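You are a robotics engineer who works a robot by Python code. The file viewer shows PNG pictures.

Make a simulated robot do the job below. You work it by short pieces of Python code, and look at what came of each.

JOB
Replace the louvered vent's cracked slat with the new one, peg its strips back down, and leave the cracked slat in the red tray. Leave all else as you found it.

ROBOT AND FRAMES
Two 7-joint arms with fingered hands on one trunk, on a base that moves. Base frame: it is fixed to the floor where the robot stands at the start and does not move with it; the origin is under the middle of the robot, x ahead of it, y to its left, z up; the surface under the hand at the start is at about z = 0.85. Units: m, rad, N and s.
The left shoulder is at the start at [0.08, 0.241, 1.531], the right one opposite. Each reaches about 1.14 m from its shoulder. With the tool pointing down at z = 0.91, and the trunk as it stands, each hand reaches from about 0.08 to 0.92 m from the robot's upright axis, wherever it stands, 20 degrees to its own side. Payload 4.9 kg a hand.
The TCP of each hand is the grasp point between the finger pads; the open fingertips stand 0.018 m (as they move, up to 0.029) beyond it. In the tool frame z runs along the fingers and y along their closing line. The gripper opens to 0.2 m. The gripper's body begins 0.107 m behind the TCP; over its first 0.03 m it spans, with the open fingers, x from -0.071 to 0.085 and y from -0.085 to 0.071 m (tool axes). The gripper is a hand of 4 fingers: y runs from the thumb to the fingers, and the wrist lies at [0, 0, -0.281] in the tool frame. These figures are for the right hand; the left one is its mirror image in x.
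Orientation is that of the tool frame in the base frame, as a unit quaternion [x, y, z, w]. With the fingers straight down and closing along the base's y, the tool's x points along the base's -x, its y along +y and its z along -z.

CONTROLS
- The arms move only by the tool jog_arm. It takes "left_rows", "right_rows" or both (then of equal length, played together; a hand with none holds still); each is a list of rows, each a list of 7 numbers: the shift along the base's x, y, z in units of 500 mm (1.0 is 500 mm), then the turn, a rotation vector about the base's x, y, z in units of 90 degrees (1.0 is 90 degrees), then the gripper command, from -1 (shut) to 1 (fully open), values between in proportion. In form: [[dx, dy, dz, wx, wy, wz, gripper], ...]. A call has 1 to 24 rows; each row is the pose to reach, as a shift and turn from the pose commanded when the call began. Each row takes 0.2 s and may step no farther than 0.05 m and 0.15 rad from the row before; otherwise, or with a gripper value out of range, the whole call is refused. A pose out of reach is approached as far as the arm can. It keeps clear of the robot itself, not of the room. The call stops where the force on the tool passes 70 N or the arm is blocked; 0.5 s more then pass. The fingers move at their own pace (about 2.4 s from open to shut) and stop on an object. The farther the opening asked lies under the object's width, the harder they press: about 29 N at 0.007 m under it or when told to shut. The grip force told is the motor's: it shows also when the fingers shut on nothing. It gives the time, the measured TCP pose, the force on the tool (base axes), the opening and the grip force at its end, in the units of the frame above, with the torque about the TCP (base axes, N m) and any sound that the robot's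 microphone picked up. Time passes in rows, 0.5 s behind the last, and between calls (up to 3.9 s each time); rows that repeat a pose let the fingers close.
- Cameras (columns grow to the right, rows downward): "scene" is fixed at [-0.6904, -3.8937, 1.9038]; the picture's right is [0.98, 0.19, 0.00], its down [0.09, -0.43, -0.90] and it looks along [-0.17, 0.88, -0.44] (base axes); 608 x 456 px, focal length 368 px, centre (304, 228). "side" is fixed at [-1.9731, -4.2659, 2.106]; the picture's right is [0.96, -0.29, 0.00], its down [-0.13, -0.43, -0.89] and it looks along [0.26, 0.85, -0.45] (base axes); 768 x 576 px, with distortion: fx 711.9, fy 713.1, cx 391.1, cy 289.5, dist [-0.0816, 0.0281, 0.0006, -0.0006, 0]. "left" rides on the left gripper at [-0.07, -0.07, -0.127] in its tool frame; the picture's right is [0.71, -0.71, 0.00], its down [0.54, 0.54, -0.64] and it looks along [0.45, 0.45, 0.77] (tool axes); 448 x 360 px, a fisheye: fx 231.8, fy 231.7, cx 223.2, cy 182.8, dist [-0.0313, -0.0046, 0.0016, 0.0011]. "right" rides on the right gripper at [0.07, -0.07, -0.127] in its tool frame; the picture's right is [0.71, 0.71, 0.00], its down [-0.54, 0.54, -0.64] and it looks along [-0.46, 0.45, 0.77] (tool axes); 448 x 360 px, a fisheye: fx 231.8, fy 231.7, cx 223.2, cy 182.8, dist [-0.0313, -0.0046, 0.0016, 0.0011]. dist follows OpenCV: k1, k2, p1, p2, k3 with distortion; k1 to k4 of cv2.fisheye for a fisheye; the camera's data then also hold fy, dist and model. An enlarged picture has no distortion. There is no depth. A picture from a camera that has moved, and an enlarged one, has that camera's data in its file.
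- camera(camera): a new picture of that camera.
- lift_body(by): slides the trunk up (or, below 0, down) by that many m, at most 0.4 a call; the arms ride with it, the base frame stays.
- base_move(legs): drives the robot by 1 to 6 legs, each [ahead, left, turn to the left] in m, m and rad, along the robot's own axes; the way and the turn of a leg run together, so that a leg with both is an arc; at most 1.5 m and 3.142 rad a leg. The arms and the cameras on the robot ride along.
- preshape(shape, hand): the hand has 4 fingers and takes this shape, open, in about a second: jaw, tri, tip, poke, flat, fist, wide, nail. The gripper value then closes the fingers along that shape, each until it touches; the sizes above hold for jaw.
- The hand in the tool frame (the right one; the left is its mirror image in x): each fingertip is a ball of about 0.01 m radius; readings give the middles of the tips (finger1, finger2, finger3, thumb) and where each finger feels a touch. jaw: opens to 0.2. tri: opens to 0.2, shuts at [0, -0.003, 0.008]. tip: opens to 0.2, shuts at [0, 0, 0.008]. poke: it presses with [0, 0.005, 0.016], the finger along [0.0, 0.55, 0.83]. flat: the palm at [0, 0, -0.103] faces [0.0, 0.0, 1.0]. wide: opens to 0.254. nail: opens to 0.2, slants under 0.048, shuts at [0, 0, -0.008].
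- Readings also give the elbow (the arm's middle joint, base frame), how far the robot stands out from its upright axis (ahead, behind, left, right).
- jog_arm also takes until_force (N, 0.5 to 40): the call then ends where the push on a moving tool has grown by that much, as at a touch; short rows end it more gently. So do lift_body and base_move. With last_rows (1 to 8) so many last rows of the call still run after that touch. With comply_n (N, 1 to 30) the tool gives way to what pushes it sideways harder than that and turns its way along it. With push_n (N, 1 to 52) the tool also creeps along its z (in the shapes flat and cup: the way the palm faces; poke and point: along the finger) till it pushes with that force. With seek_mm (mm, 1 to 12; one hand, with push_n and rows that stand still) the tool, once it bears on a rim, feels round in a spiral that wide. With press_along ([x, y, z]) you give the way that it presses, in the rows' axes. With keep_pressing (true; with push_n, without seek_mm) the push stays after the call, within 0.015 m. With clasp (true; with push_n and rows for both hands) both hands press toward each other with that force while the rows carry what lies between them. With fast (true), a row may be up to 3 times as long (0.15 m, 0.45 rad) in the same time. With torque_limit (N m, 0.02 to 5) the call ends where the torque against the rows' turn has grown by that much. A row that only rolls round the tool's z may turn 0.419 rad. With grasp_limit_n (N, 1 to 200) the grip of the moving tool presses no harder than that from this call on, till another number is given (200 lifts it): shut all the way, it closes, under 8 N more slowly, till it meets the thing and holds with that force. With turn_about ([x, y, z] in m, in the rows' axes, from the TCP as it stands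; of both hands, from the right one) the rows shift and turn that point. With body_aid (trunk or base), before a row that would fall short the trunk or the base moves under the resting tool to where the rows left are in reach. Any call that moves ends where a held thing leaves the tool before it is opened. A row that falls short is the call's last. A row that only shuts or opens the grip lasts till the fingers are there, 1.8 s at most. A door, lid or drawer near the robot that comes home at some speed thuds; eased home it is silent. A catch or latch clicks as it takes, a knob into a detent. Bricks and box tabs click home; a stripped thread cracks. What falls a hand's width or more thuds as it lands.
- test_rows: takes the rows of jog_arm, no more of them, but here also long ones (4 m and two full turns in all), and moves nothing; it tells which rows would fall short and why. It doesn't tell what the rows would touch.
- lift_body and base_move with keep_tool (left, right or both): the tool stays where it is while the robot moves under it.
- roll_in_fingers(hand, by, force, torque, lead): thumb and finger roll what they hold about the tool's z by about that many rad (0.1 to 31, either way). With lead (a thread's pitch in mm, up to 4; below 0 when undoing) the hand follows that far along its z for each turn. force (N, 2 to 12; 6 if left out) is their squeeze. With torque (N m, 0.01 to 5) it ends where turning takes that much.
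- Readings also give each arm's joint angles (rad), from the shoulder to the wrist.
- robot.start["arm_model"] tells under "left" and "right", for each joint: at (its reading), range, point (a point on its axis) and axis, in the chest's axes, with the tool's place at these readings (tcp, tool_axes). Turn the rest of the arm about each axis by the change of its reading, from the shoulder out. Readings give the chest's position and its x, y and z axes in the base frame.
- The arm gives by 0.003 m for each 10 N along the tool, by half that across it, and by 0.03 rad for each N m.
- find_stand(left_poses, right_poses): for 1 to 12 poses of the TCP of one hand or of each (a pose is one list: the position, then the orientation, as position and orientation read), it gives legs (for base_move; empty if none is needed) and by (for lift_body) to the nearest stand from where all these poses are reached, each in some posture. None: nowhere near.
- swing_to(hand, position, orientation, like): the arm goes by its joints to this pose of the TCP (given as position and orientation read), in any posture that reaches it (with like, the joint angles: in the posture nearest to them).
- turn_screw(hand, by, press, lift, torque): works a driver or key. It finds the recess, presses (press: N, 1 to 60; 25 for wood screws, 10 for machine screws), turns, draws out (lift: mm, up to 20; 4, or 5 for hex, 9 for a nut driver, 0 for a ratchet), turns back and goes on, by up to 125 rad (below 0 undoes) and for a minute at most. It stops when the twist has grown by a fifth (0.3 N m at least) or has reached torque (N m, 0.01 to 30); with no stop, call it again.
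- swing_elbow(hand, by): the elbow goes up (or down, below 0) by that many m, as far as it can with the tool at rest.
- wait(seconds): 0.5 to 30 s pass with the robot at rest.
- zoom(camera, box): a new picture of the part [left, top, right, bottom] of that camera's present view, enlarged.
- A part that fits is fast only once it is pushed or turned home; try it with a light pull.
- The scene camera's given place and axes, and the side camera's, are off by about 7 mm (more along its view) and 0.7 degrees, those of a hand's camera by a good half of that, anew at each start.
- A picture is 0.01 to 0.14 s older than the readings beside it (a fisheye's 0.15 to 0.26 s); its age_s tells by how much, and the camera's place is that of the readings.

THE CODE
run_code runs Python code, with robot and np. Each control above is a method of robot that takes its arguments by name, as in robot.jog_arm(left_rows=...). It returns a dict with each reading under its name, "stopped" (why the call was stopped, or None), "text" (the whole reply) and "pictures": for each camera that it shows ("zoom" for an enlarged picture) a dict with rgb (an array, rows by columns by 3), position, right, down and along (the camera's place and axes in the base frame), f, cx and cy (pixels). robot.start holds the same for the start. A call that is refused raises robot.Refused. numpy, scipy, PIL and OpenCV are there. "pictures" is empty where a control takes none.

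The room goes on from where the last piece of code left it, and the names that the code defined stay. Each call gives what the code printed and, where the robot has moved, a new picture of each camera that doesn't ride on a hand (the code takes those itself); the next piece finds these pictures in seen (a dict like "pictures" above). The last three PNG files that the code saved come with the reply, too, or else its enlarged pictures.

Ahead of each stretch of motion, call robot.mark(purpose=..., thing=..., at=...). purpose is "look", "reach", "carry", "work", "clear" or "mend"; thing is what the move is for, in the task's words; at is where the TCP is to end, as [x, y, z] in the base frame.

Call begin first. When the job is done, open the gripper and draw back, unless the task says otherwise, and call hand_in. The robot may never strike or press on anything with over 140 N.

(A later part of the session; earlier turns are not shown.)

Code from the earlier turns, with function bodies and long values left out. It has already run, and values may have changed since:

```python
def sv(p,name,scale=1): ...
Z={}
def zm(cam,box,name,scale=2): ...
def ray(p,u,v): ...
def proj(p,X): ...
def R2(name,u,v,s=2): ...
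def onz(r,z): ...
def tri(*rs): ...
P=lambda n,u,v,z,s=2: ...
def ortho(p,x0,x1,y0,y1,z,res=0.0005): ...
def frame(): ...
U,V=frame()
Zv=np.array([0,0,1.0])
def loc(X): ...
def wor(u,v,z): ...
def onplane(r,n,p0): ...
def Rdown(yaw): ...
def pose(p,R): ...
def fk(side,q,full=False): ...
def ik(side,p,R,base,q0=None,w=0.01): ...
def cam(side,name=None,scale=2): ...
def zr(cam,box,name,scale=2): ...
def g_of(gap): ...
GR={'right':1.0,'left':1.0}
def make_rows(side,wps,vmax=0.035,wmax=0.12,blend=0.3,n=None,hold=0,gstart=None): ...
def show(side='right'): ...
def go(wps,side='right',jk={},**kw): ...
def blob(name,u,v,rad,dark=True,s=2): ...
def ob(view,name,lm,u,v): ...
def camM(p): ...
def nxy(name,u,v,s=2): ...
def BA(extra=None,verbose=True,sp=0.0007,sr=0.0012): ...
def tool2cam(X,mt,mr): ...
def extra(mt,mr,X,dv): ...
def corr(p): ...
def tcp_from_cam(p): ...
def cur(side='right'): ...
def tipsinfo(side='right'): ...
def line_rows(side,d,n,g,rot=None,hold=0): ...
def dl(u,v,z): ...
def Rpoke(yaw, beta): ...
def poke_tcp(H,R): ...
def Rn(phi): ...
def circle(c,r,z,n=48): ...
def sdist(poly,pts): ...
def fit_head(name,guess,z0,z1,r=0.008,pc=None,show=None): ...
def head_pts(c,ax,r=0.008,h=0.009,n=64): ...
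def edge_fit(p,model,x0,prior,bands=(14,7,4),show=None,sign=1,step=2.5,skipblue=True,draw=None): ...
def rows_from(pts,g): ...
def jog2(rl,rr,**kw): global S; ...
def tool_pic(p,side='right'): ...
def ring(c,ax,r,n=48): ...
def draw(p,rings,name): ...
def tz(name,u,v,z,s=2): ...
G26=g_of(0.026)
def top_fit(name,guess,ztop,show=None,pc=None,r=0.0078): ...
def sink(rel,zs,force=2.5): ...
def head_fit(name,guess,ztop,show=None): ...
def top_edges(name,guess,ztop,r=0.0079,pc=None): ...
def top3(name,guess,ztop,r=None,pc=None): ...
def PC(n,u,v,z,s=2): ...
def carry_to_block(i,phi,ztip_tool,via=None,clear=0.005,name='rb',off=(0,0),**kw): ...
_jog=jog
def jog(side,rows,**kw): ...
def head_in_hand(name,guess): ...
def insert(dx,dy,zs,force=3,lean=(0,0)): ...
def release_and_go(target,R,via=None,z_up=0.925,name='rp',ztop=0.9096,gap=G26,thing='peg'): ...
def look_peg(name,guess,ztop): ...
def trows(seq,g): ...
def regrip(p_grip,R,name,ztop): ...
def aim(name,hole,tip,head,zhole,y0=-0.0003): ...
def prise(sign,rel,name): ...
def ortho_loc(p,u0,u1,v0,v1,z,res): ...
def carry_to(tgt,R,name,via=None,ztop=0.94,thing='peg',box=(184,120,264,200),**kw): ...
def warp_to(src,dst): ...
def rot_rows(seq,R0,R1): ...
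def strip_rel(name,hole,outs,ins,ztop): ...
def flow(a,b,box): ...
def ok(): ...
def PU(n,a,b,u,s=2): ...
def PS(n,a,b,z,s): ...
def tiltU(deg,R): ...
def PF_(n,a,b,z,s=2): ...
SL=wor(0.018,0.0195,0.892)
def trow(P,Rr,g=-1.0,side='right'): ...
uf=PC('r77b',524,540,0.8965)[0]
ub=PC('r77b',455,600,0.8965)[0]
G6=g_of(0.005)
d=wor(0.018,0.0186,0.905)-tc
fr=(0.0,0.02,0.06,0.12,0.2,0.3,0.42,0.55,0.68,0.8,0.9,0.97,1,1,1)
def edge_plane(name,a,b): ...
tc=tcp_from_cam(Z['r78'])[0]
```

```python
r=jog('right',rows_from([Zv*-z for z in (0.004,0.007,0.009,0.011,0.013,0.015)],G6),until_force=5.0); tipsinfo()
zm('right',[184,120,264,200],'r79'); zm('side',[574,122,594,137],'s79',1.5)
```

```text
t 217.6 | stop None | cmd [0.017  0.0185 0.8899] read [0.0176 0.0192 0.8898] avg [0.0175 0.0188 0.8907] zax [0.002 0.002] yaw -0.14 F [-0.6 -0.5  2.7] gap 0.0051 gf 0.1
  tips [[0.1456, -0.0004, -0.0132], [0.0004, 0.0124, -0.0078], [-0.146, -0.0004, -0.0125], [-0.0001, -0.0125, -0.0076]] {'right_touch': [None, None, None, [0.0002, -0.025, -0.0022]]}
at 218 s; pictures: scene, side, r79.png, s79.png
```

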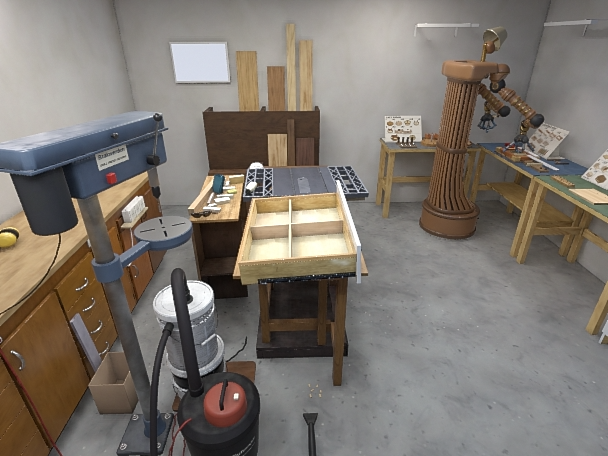

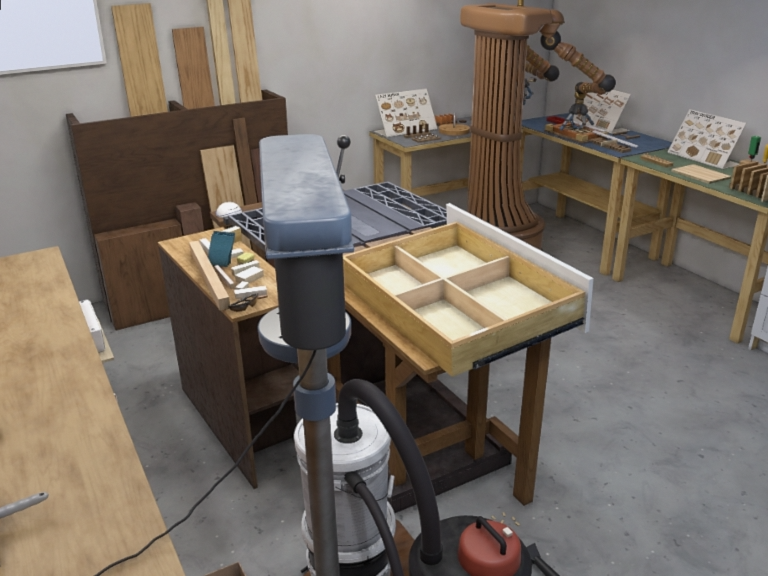

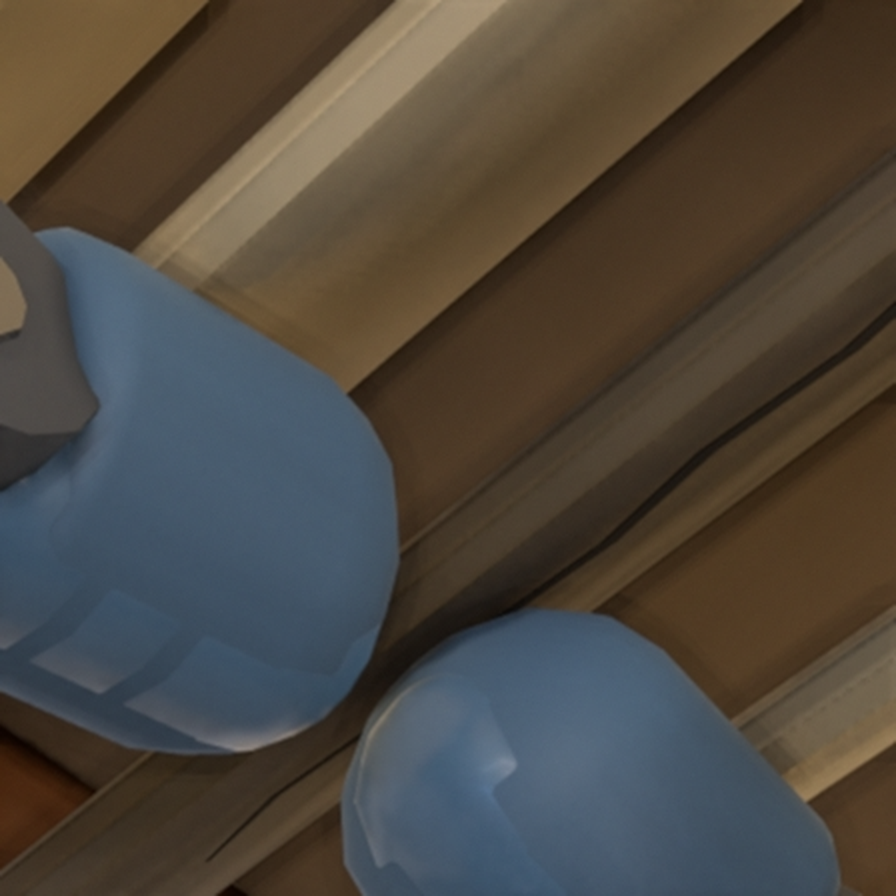

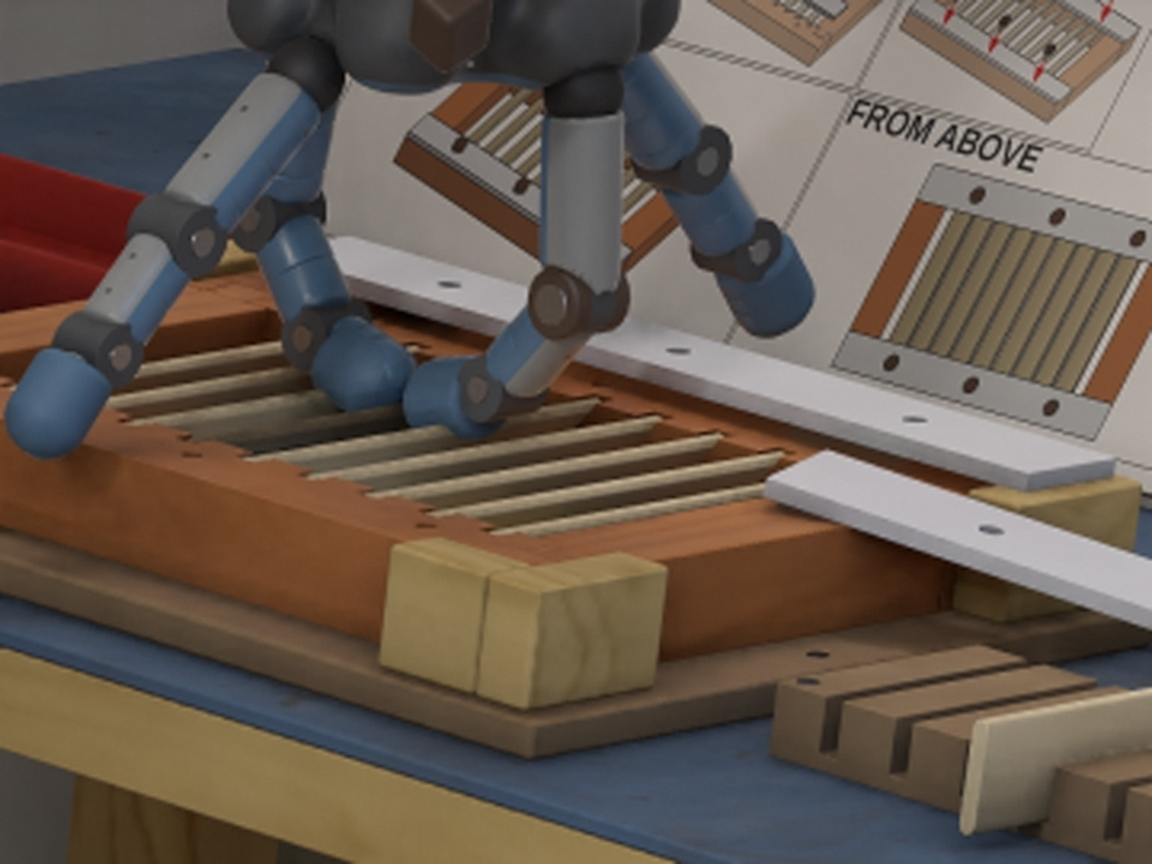

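```python
robot.mark(purpose='work',thing='cracked slat',at=list(SL+dl(0,-0.026,0.031)))
rows=rows_from([Zv*-0.0012],G6)+rows_from([Zv*-0.002]*3,-1.0)
r=_jog('right',rows,grasp_limit_n=10); tipsinfo()
zm('right',[184,120,264,200],'r80'); zm('side',[574,122,594,137],'s80',1.5)
```

```text
t 219.0 | stop None | cmd [0.017  0.0185 0.8879] read [0.0176 0.0208 0.8897] avg [0.0174 0.0201 0.8901] zax [0.002 0.004] yaw -0.14 F [1.5 1.3 5. ] gap 0.0032 gf 5.0
  tips [[0.1331, -0.0001, -0.0038], [-0.0001, 0.0111, -0.0088], [-0.1335, -0.0002, -0.0031], [0.0001, -0.0088, -0.0091]] {'left_mean force': [0.6, -0.2, 0.22], 'right_mean force': [0.18, 1.78, 4.82], 'right_touch': [None, [0.0006, 0.0077, -0.0003], None, [0.0002, -0.0101, -0.0001]]}
at 219 s; pictures: scene, side, r80.png, s80.png
```

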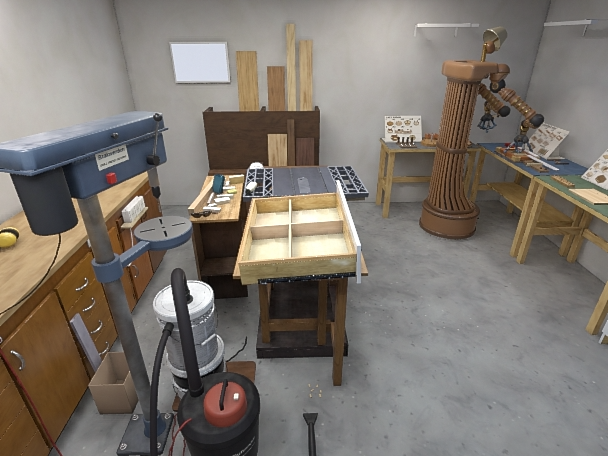

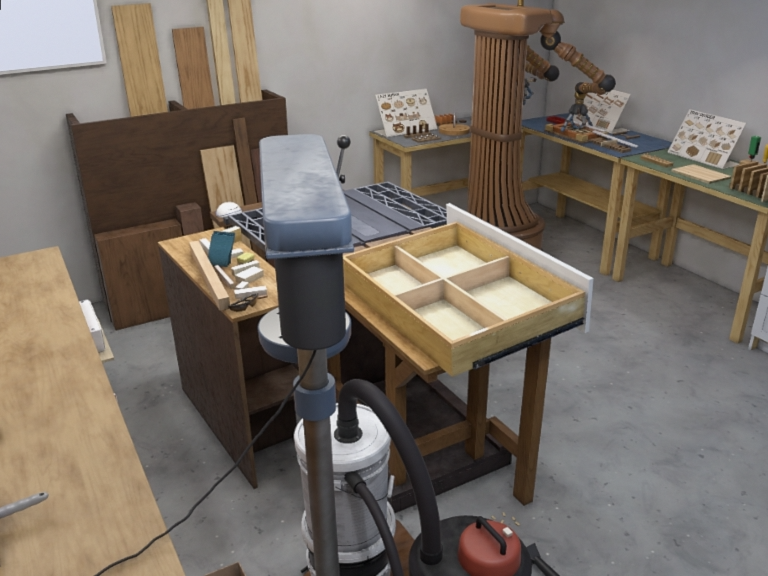

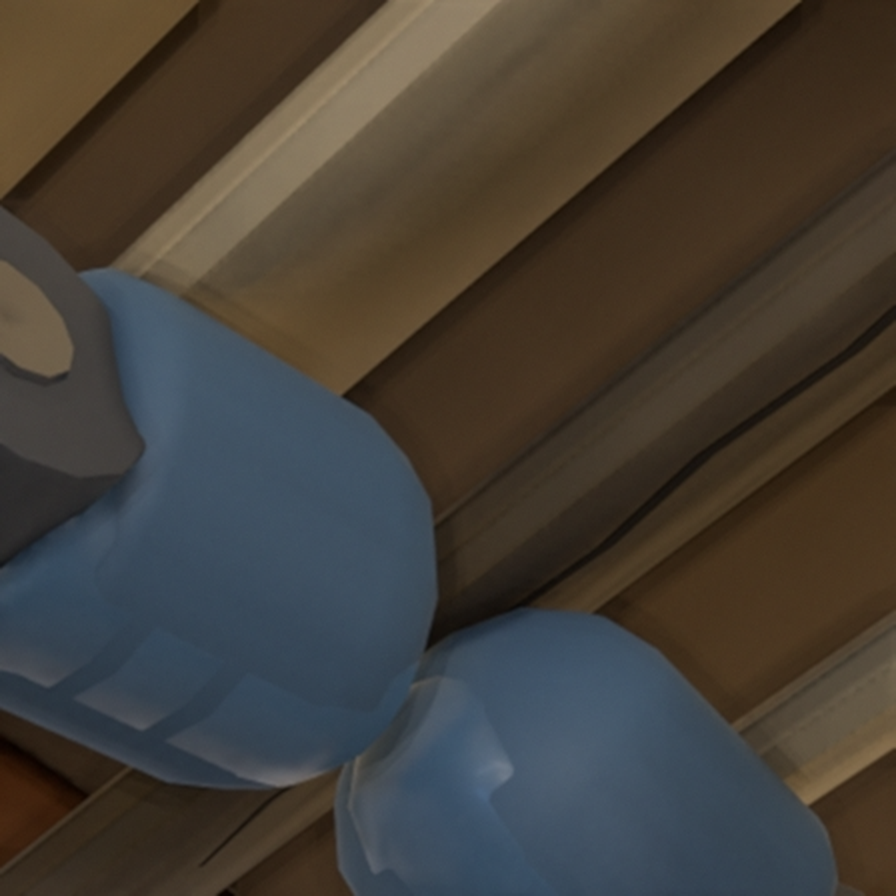

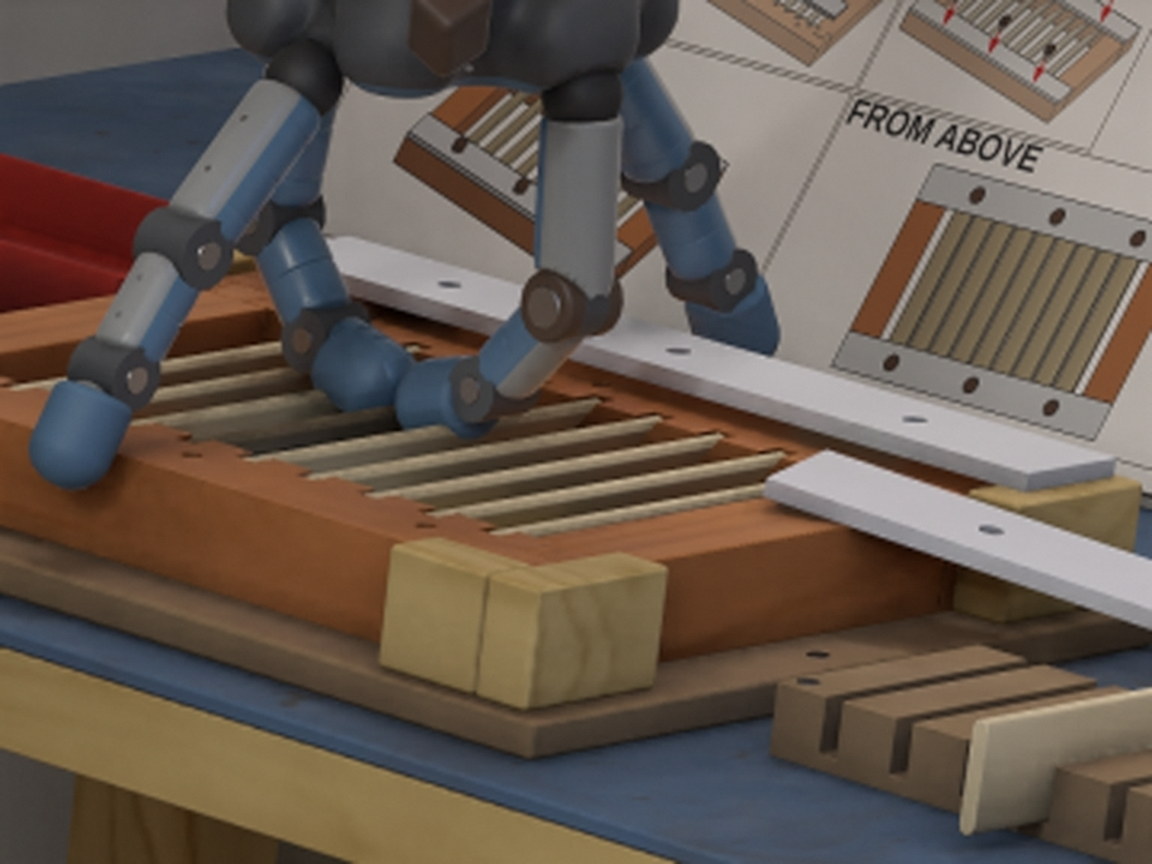

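```python
TS=dl(0,-np.sin(np.radians(40)),np.cos(np.radians(40))); NSL=dl(0,np.cos(np.radians(40)),np.sin(np.radians(40)))
P_s0=cur()[0].copy()
seq=[(Zv*0.0008+TS*0.0015,0.015),(Zv*0.001+TS*0.004,0.06),(Zv*0.001+TS*0.007,0.125),(Zv*0.001+TS*0.008,0.15),(Zv*0.001+TS*0.008,0.15)]
r=_jog('right',trows(seq,-1.0)); tipsinfo()
zm('right',[184,120,264,200],'r81'); zm('side',[574,122,594,137],'s81',1.5)
```

```text
t 220.3 | stop stopped in row 5 (right hand): the held thing left the tool; the commanded pose is now the measured one | cmd [0.017  0.0133 0.895 ] read [0.0175 0.0139 0.8948] avg [0.0174 0.0145 0.8947] zax [0.001 0.11 ] yaw -0.12 F [-0.1  0.   0.6] gap 0.0 gf 7.6
  tips [[0.1454, -0.0003, -0.0127], [0.0003, 0.0086, -0.0066], [-0.1459, 0.0001, -0.0133], [0.0002, -0.0078, -0.0071]] {}
at 220 s; pictures: scene, side, r81.png, s81.png
```

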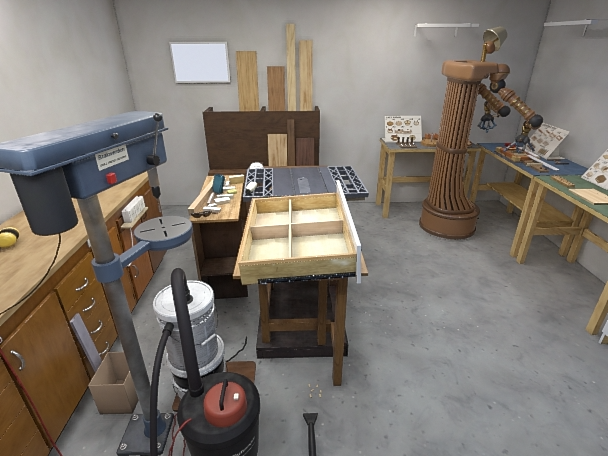

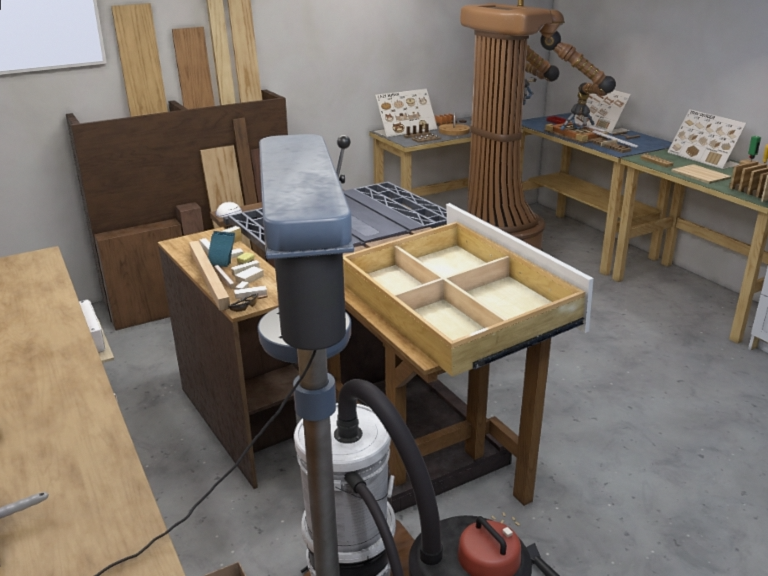

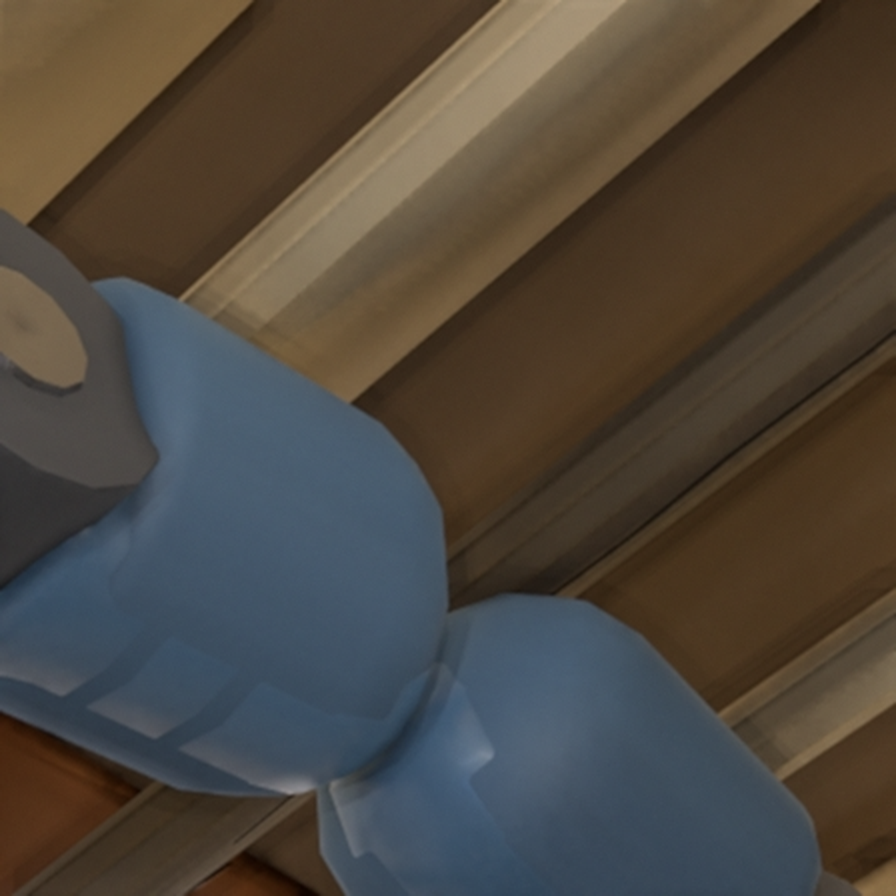

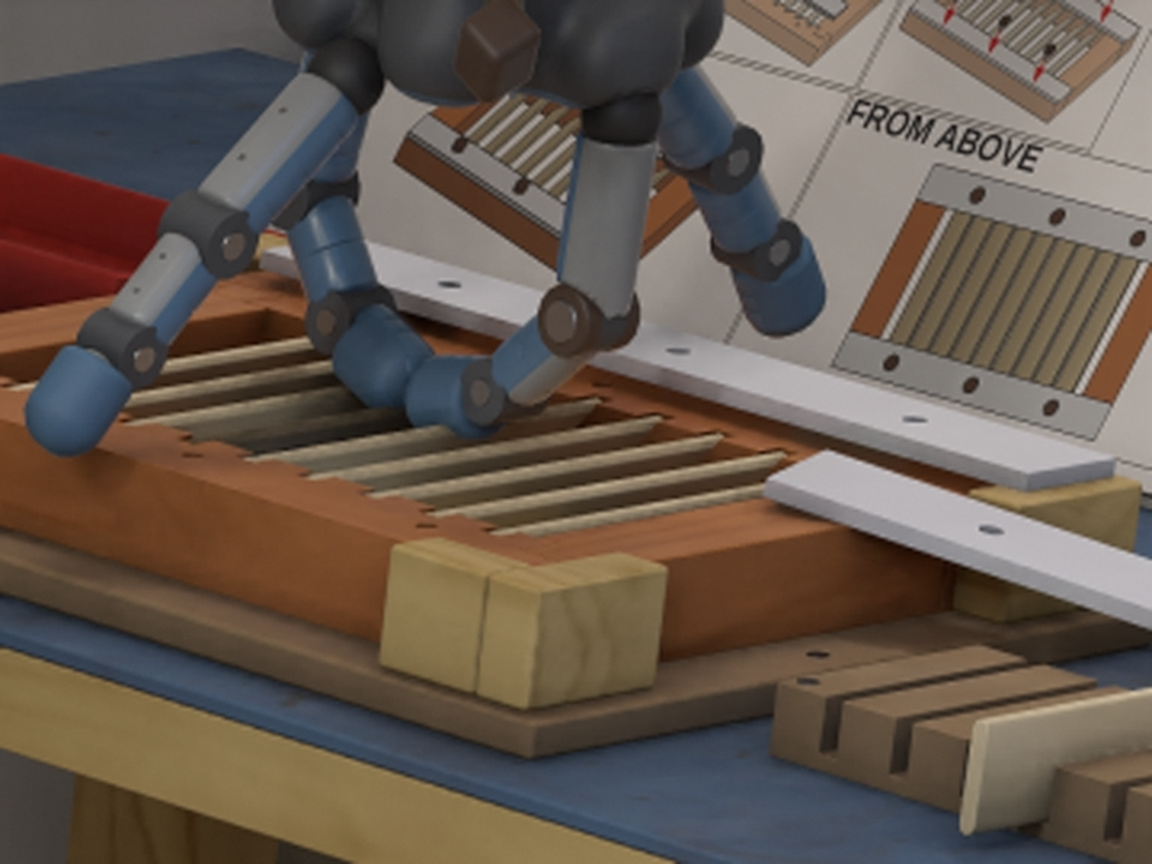

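```python
robot.mark(purpose='mend',thing='cracked slat',at=list(SL))
p,R=cur(); G4=g_of(0.005)
t1=wor(0.017,0.0195,0.8975); t2=wor(0.017,0.0200,0.8872)
rows=rot_rows([((t1-p)*0.4,0.4,G4),(t1-p,1,G4),(t1-p+(t2-t1)*0.5,1,G4),(t1-p+(t2-t1)*0.85,1,G4),(t2-p,1,G4),(t2-p,1,G4)],R,Rn(-90))
_jog('right',rows); tipsinfo()
zm('right',[184,120,264,200],'r82a')
_jog('right',rows_from([Zv*-0.0005]*2,-1.0),grasp_limit_n=200); tipsinfo()
zm('right',[184,120,264,200],'r82'); zm('side',[574,122,594,137],'s82',1.5)
```

```text
t 222.0 | stop None | cmd [0.017  0.02   0.8872] read [0.017  0.0185 0.8892] avg [0.0168 0.0192 0.8896] zax [-0.    -0.004] yaw -0.14 F [-0.4 -0.4  8.7] gap 0.0054 gf 0.1
  tips [[0.1459, -0.0006, -0.0139], [0.0005, 0.0106, -0.0094], [-0.1459, 0.0001, -0.0133], [-0.0001, -0.011, -0.0097]] {'right_touch': [None, [0.0001, 0.0251, -0.0029], None, [-0.0003, -0.0252, -0.0029]]}
t 223.0 | stop None | cmd [0.017  0.02   0.8867] read [0.0173 0.0201 0.8907] avg [0.017  0.0203 0.8904] zax [-0.    -0.002] yaw -0.14 F [-1.6  1.4 10. ] gap 0.0023 gf 4.6
  tips [[0.1388, -0.0001, -0.0076], [0.001, 0.0097, -0.0091], [-0.1385, -0.0006, -0.0079], [-0.0001, -0.0108, -0.0083]] {'right_touch': [None, [0.0004, 0.0087, -0.0013], None, [-0.0003, -0.0128, -0.0024]]}
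at 223 s; pictures: scene, side, r82a.png, r82.png, s82.png
```

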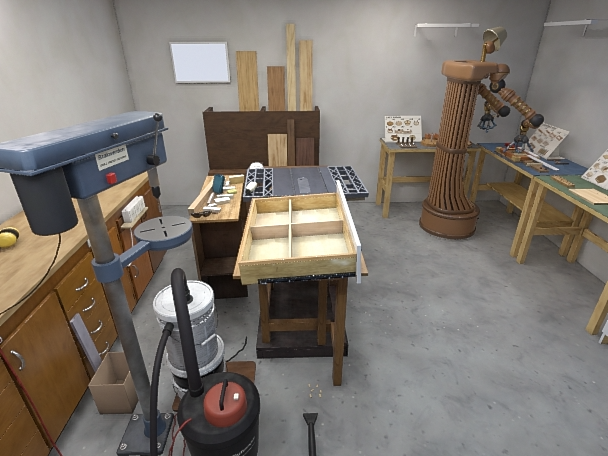

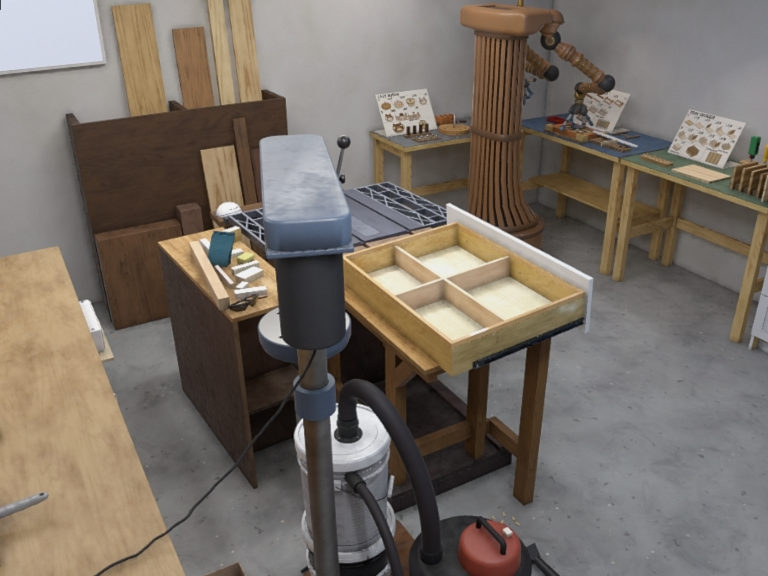

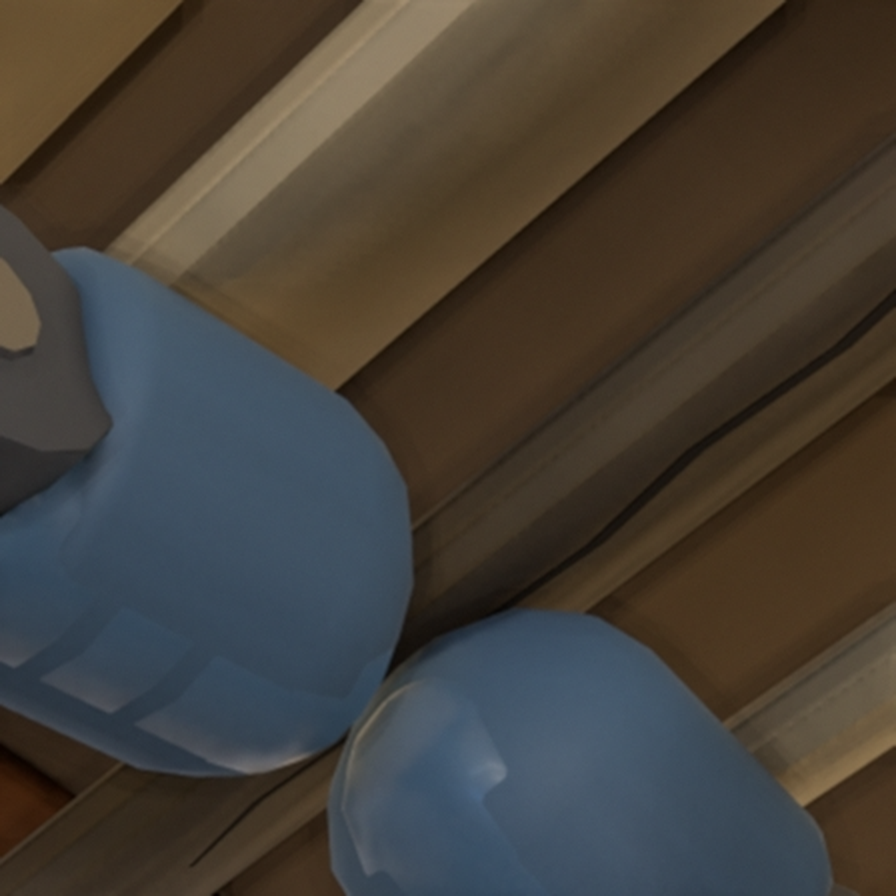

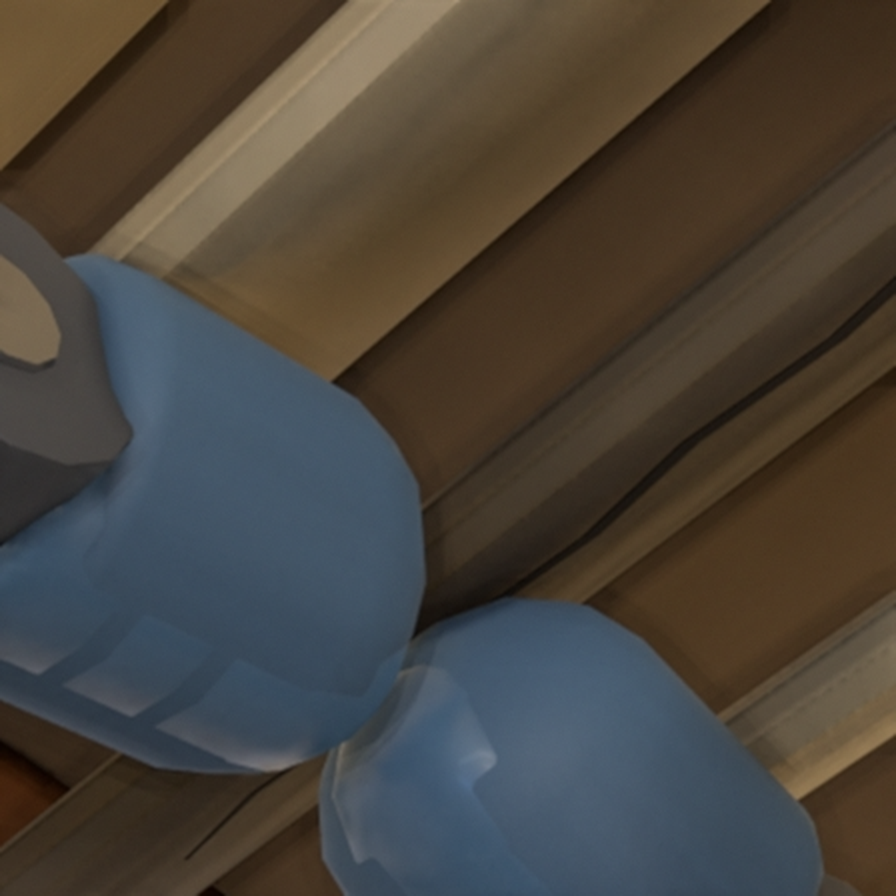

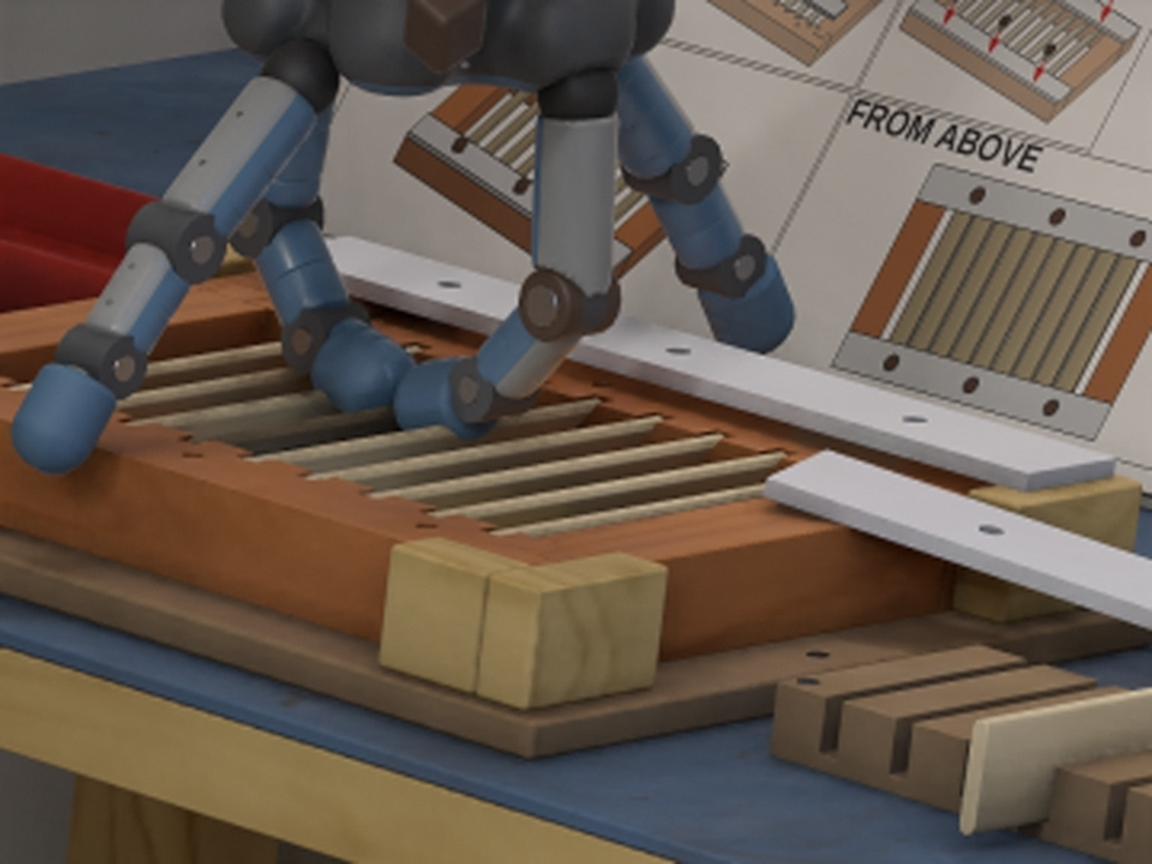

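```python
S=robot.wait(seconds=0.8); tipsinfo(); print(S['t'],S['right_finger_gap'],S['right_finger_force'],loc(S['right_position']))
zm('right',[184,120,264,200],'r83'); zm('side',[574,122,594,137],'s83',1.5)
```

```text
tips [[0.1385, -0.0004, -0.0076], [0.001, 0.0097, -0.0091], [-0.1377, -0.0001, -0.0067], [-0.0001, -0.0108, -0.0083]] {'left_mean force': [-0.49, 0.1, -0.2], 'right_mean force': [-0.87, 1.71, 9.49], 'right_touch': [None, [-0.0008, 0.0087, -0.0011], None, [-0.0005, -0.0136, -0.0016]]}
223.8 0.0027 4.8 [0.0173 0.02   0.8905]
at 224 s; pictures: scene, side, r83.png, s83.png
```

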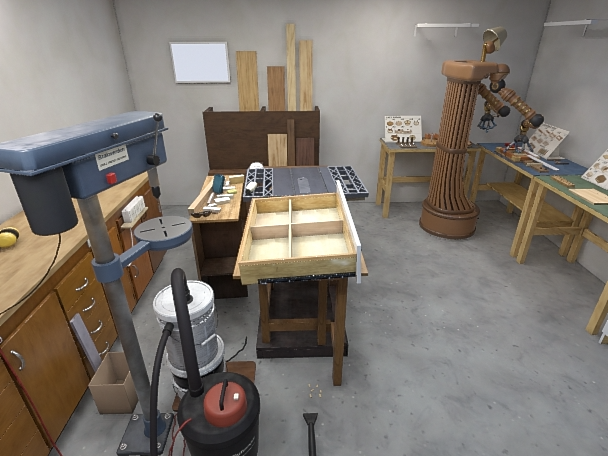

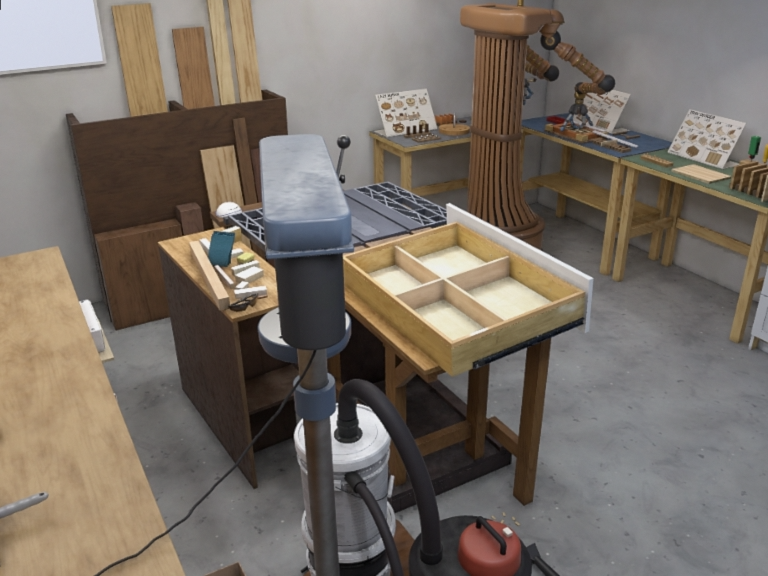

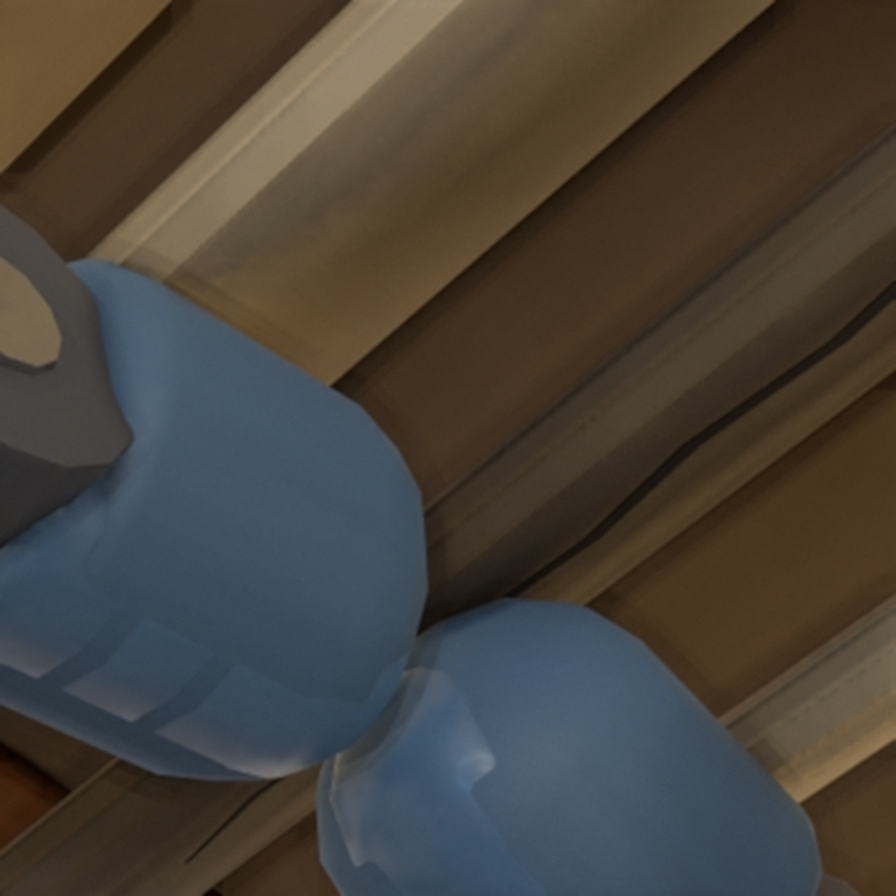

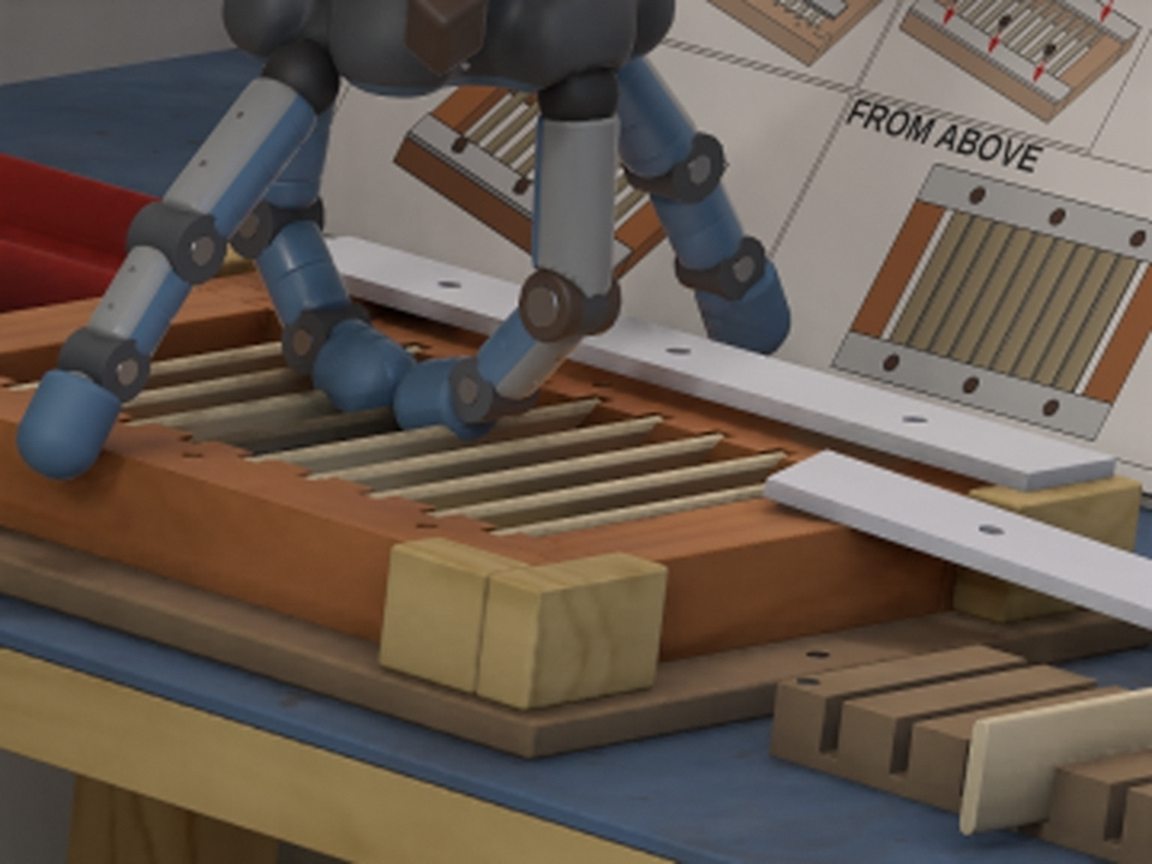

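```python
robot.mark(purpose='work',thing='cracked slat',at=list(SL+dl(0,-0.026,0.031)))
b=Zv*0.0028-V*0.0008
_jog('right',rows_from([b*0.6,b+TS*0.0008,b+TS*0.0022,b+TS*0.004,b+TS*0.004],-1.0)); tipsinfo()
zm('right',[184,120,264,200],'r84'); zm('side',[574,122,594,137],'s84',1.5)
```

```text
t 225.6 | stop stopped in row 5 (right hand): the held thing left the tool; the commanded pose is now the measured one | cmd [0.017  0.0166 0.8926] read [0.0165 0.0165 0.8933] avg [0.0162 0.0167 0.8934] zax [-0.002 -0.002] yaw -0.14 F [-0.3  0.5 -0.3] gap 0.001 gf 6.9
  tips [[0.1391, 0.0001, -0.007], [0.0003, 0.0077, -0.0102], [-0.1374, -0.0009, -0.0059], [-0.0002, -0.0081, -0.0103]] {}
at 226 s; pictures: scene, side, r84.png, s84.png
```

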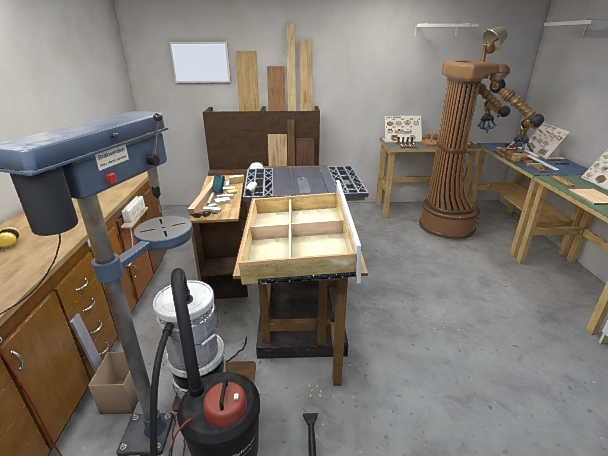

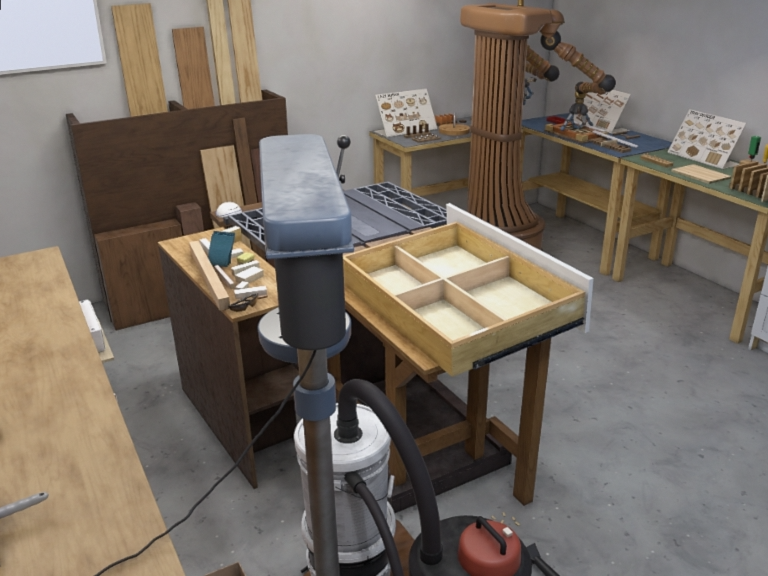

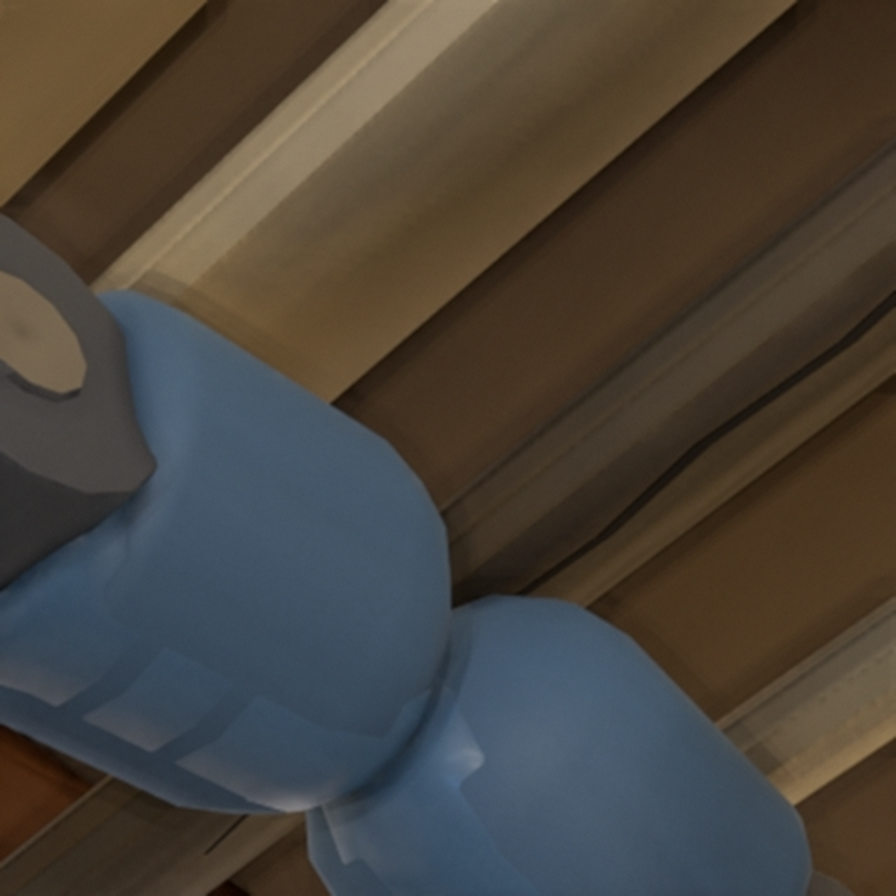

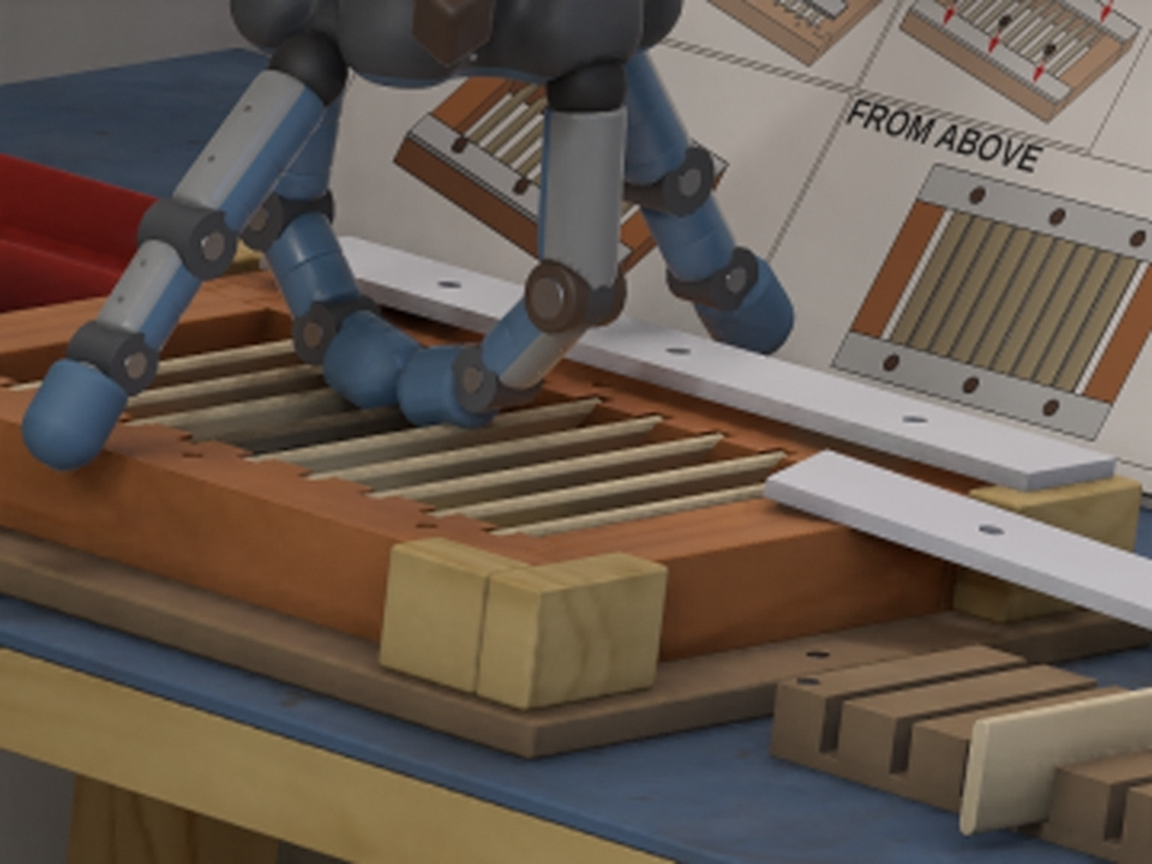

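```python
def Rs(th): return tiltU(th,Rn(-90))
def tcp_for(c,th,gap,zb=0.0085): return c-Rs(th).apply([0,gap/2+0.0097,zb])
US=0.0
C0=wor(US,0.0350,0.8932)
robot.mark(purpose='reach',thing='cracked slat',at=list(tcp_for(C0,-5,0.2)))
hov=tcp_for(C0+NSL*0.002+TS*0.006+Zv*0.018,-5,0.2)
p,R=cur()
rows=make_rows('right',[(p+Zv*0.018,R,G26),(hov,Rs(-5),G26)],vmax=0.03)
jog('right',rows,grasp_limit_n=6)
S=robot.preshape(shape='tip',hand='right'); GR['right']=1.0
S=robot.wait(seconds=0.5); tipsinfo(); print(S['right_finger_gap'])
cam('right','r85'); zm('side',[562,114,606,147],'s85',1.5)
```

```text
t 227.1 | stop None | cmd [-0.     -0.0759  0.9351] read [ 0.0016 -0.075   0.9336] avg [ 0.0006 -0.0752  0.9331] zax [ 0.002 -0.089] yaw -0.02 F [ 0.2  0.4 -0.6] gap 0.0265 gf 0.0
  tips [[0.1459, -0.0002, -0.0126], [-0.0005, 0.1091, 0.0082], [-0.1431, -0.0004, -0.0098], [0.0005, -0.1101, 0.0083]] {'left_mean force': [0.16, 0.13, 0.28], 'right_mean force': [-0.06, 0.0, 0.13]}
0.199
at 229 s; pictures: scene, side, r85.png, s85.png
```

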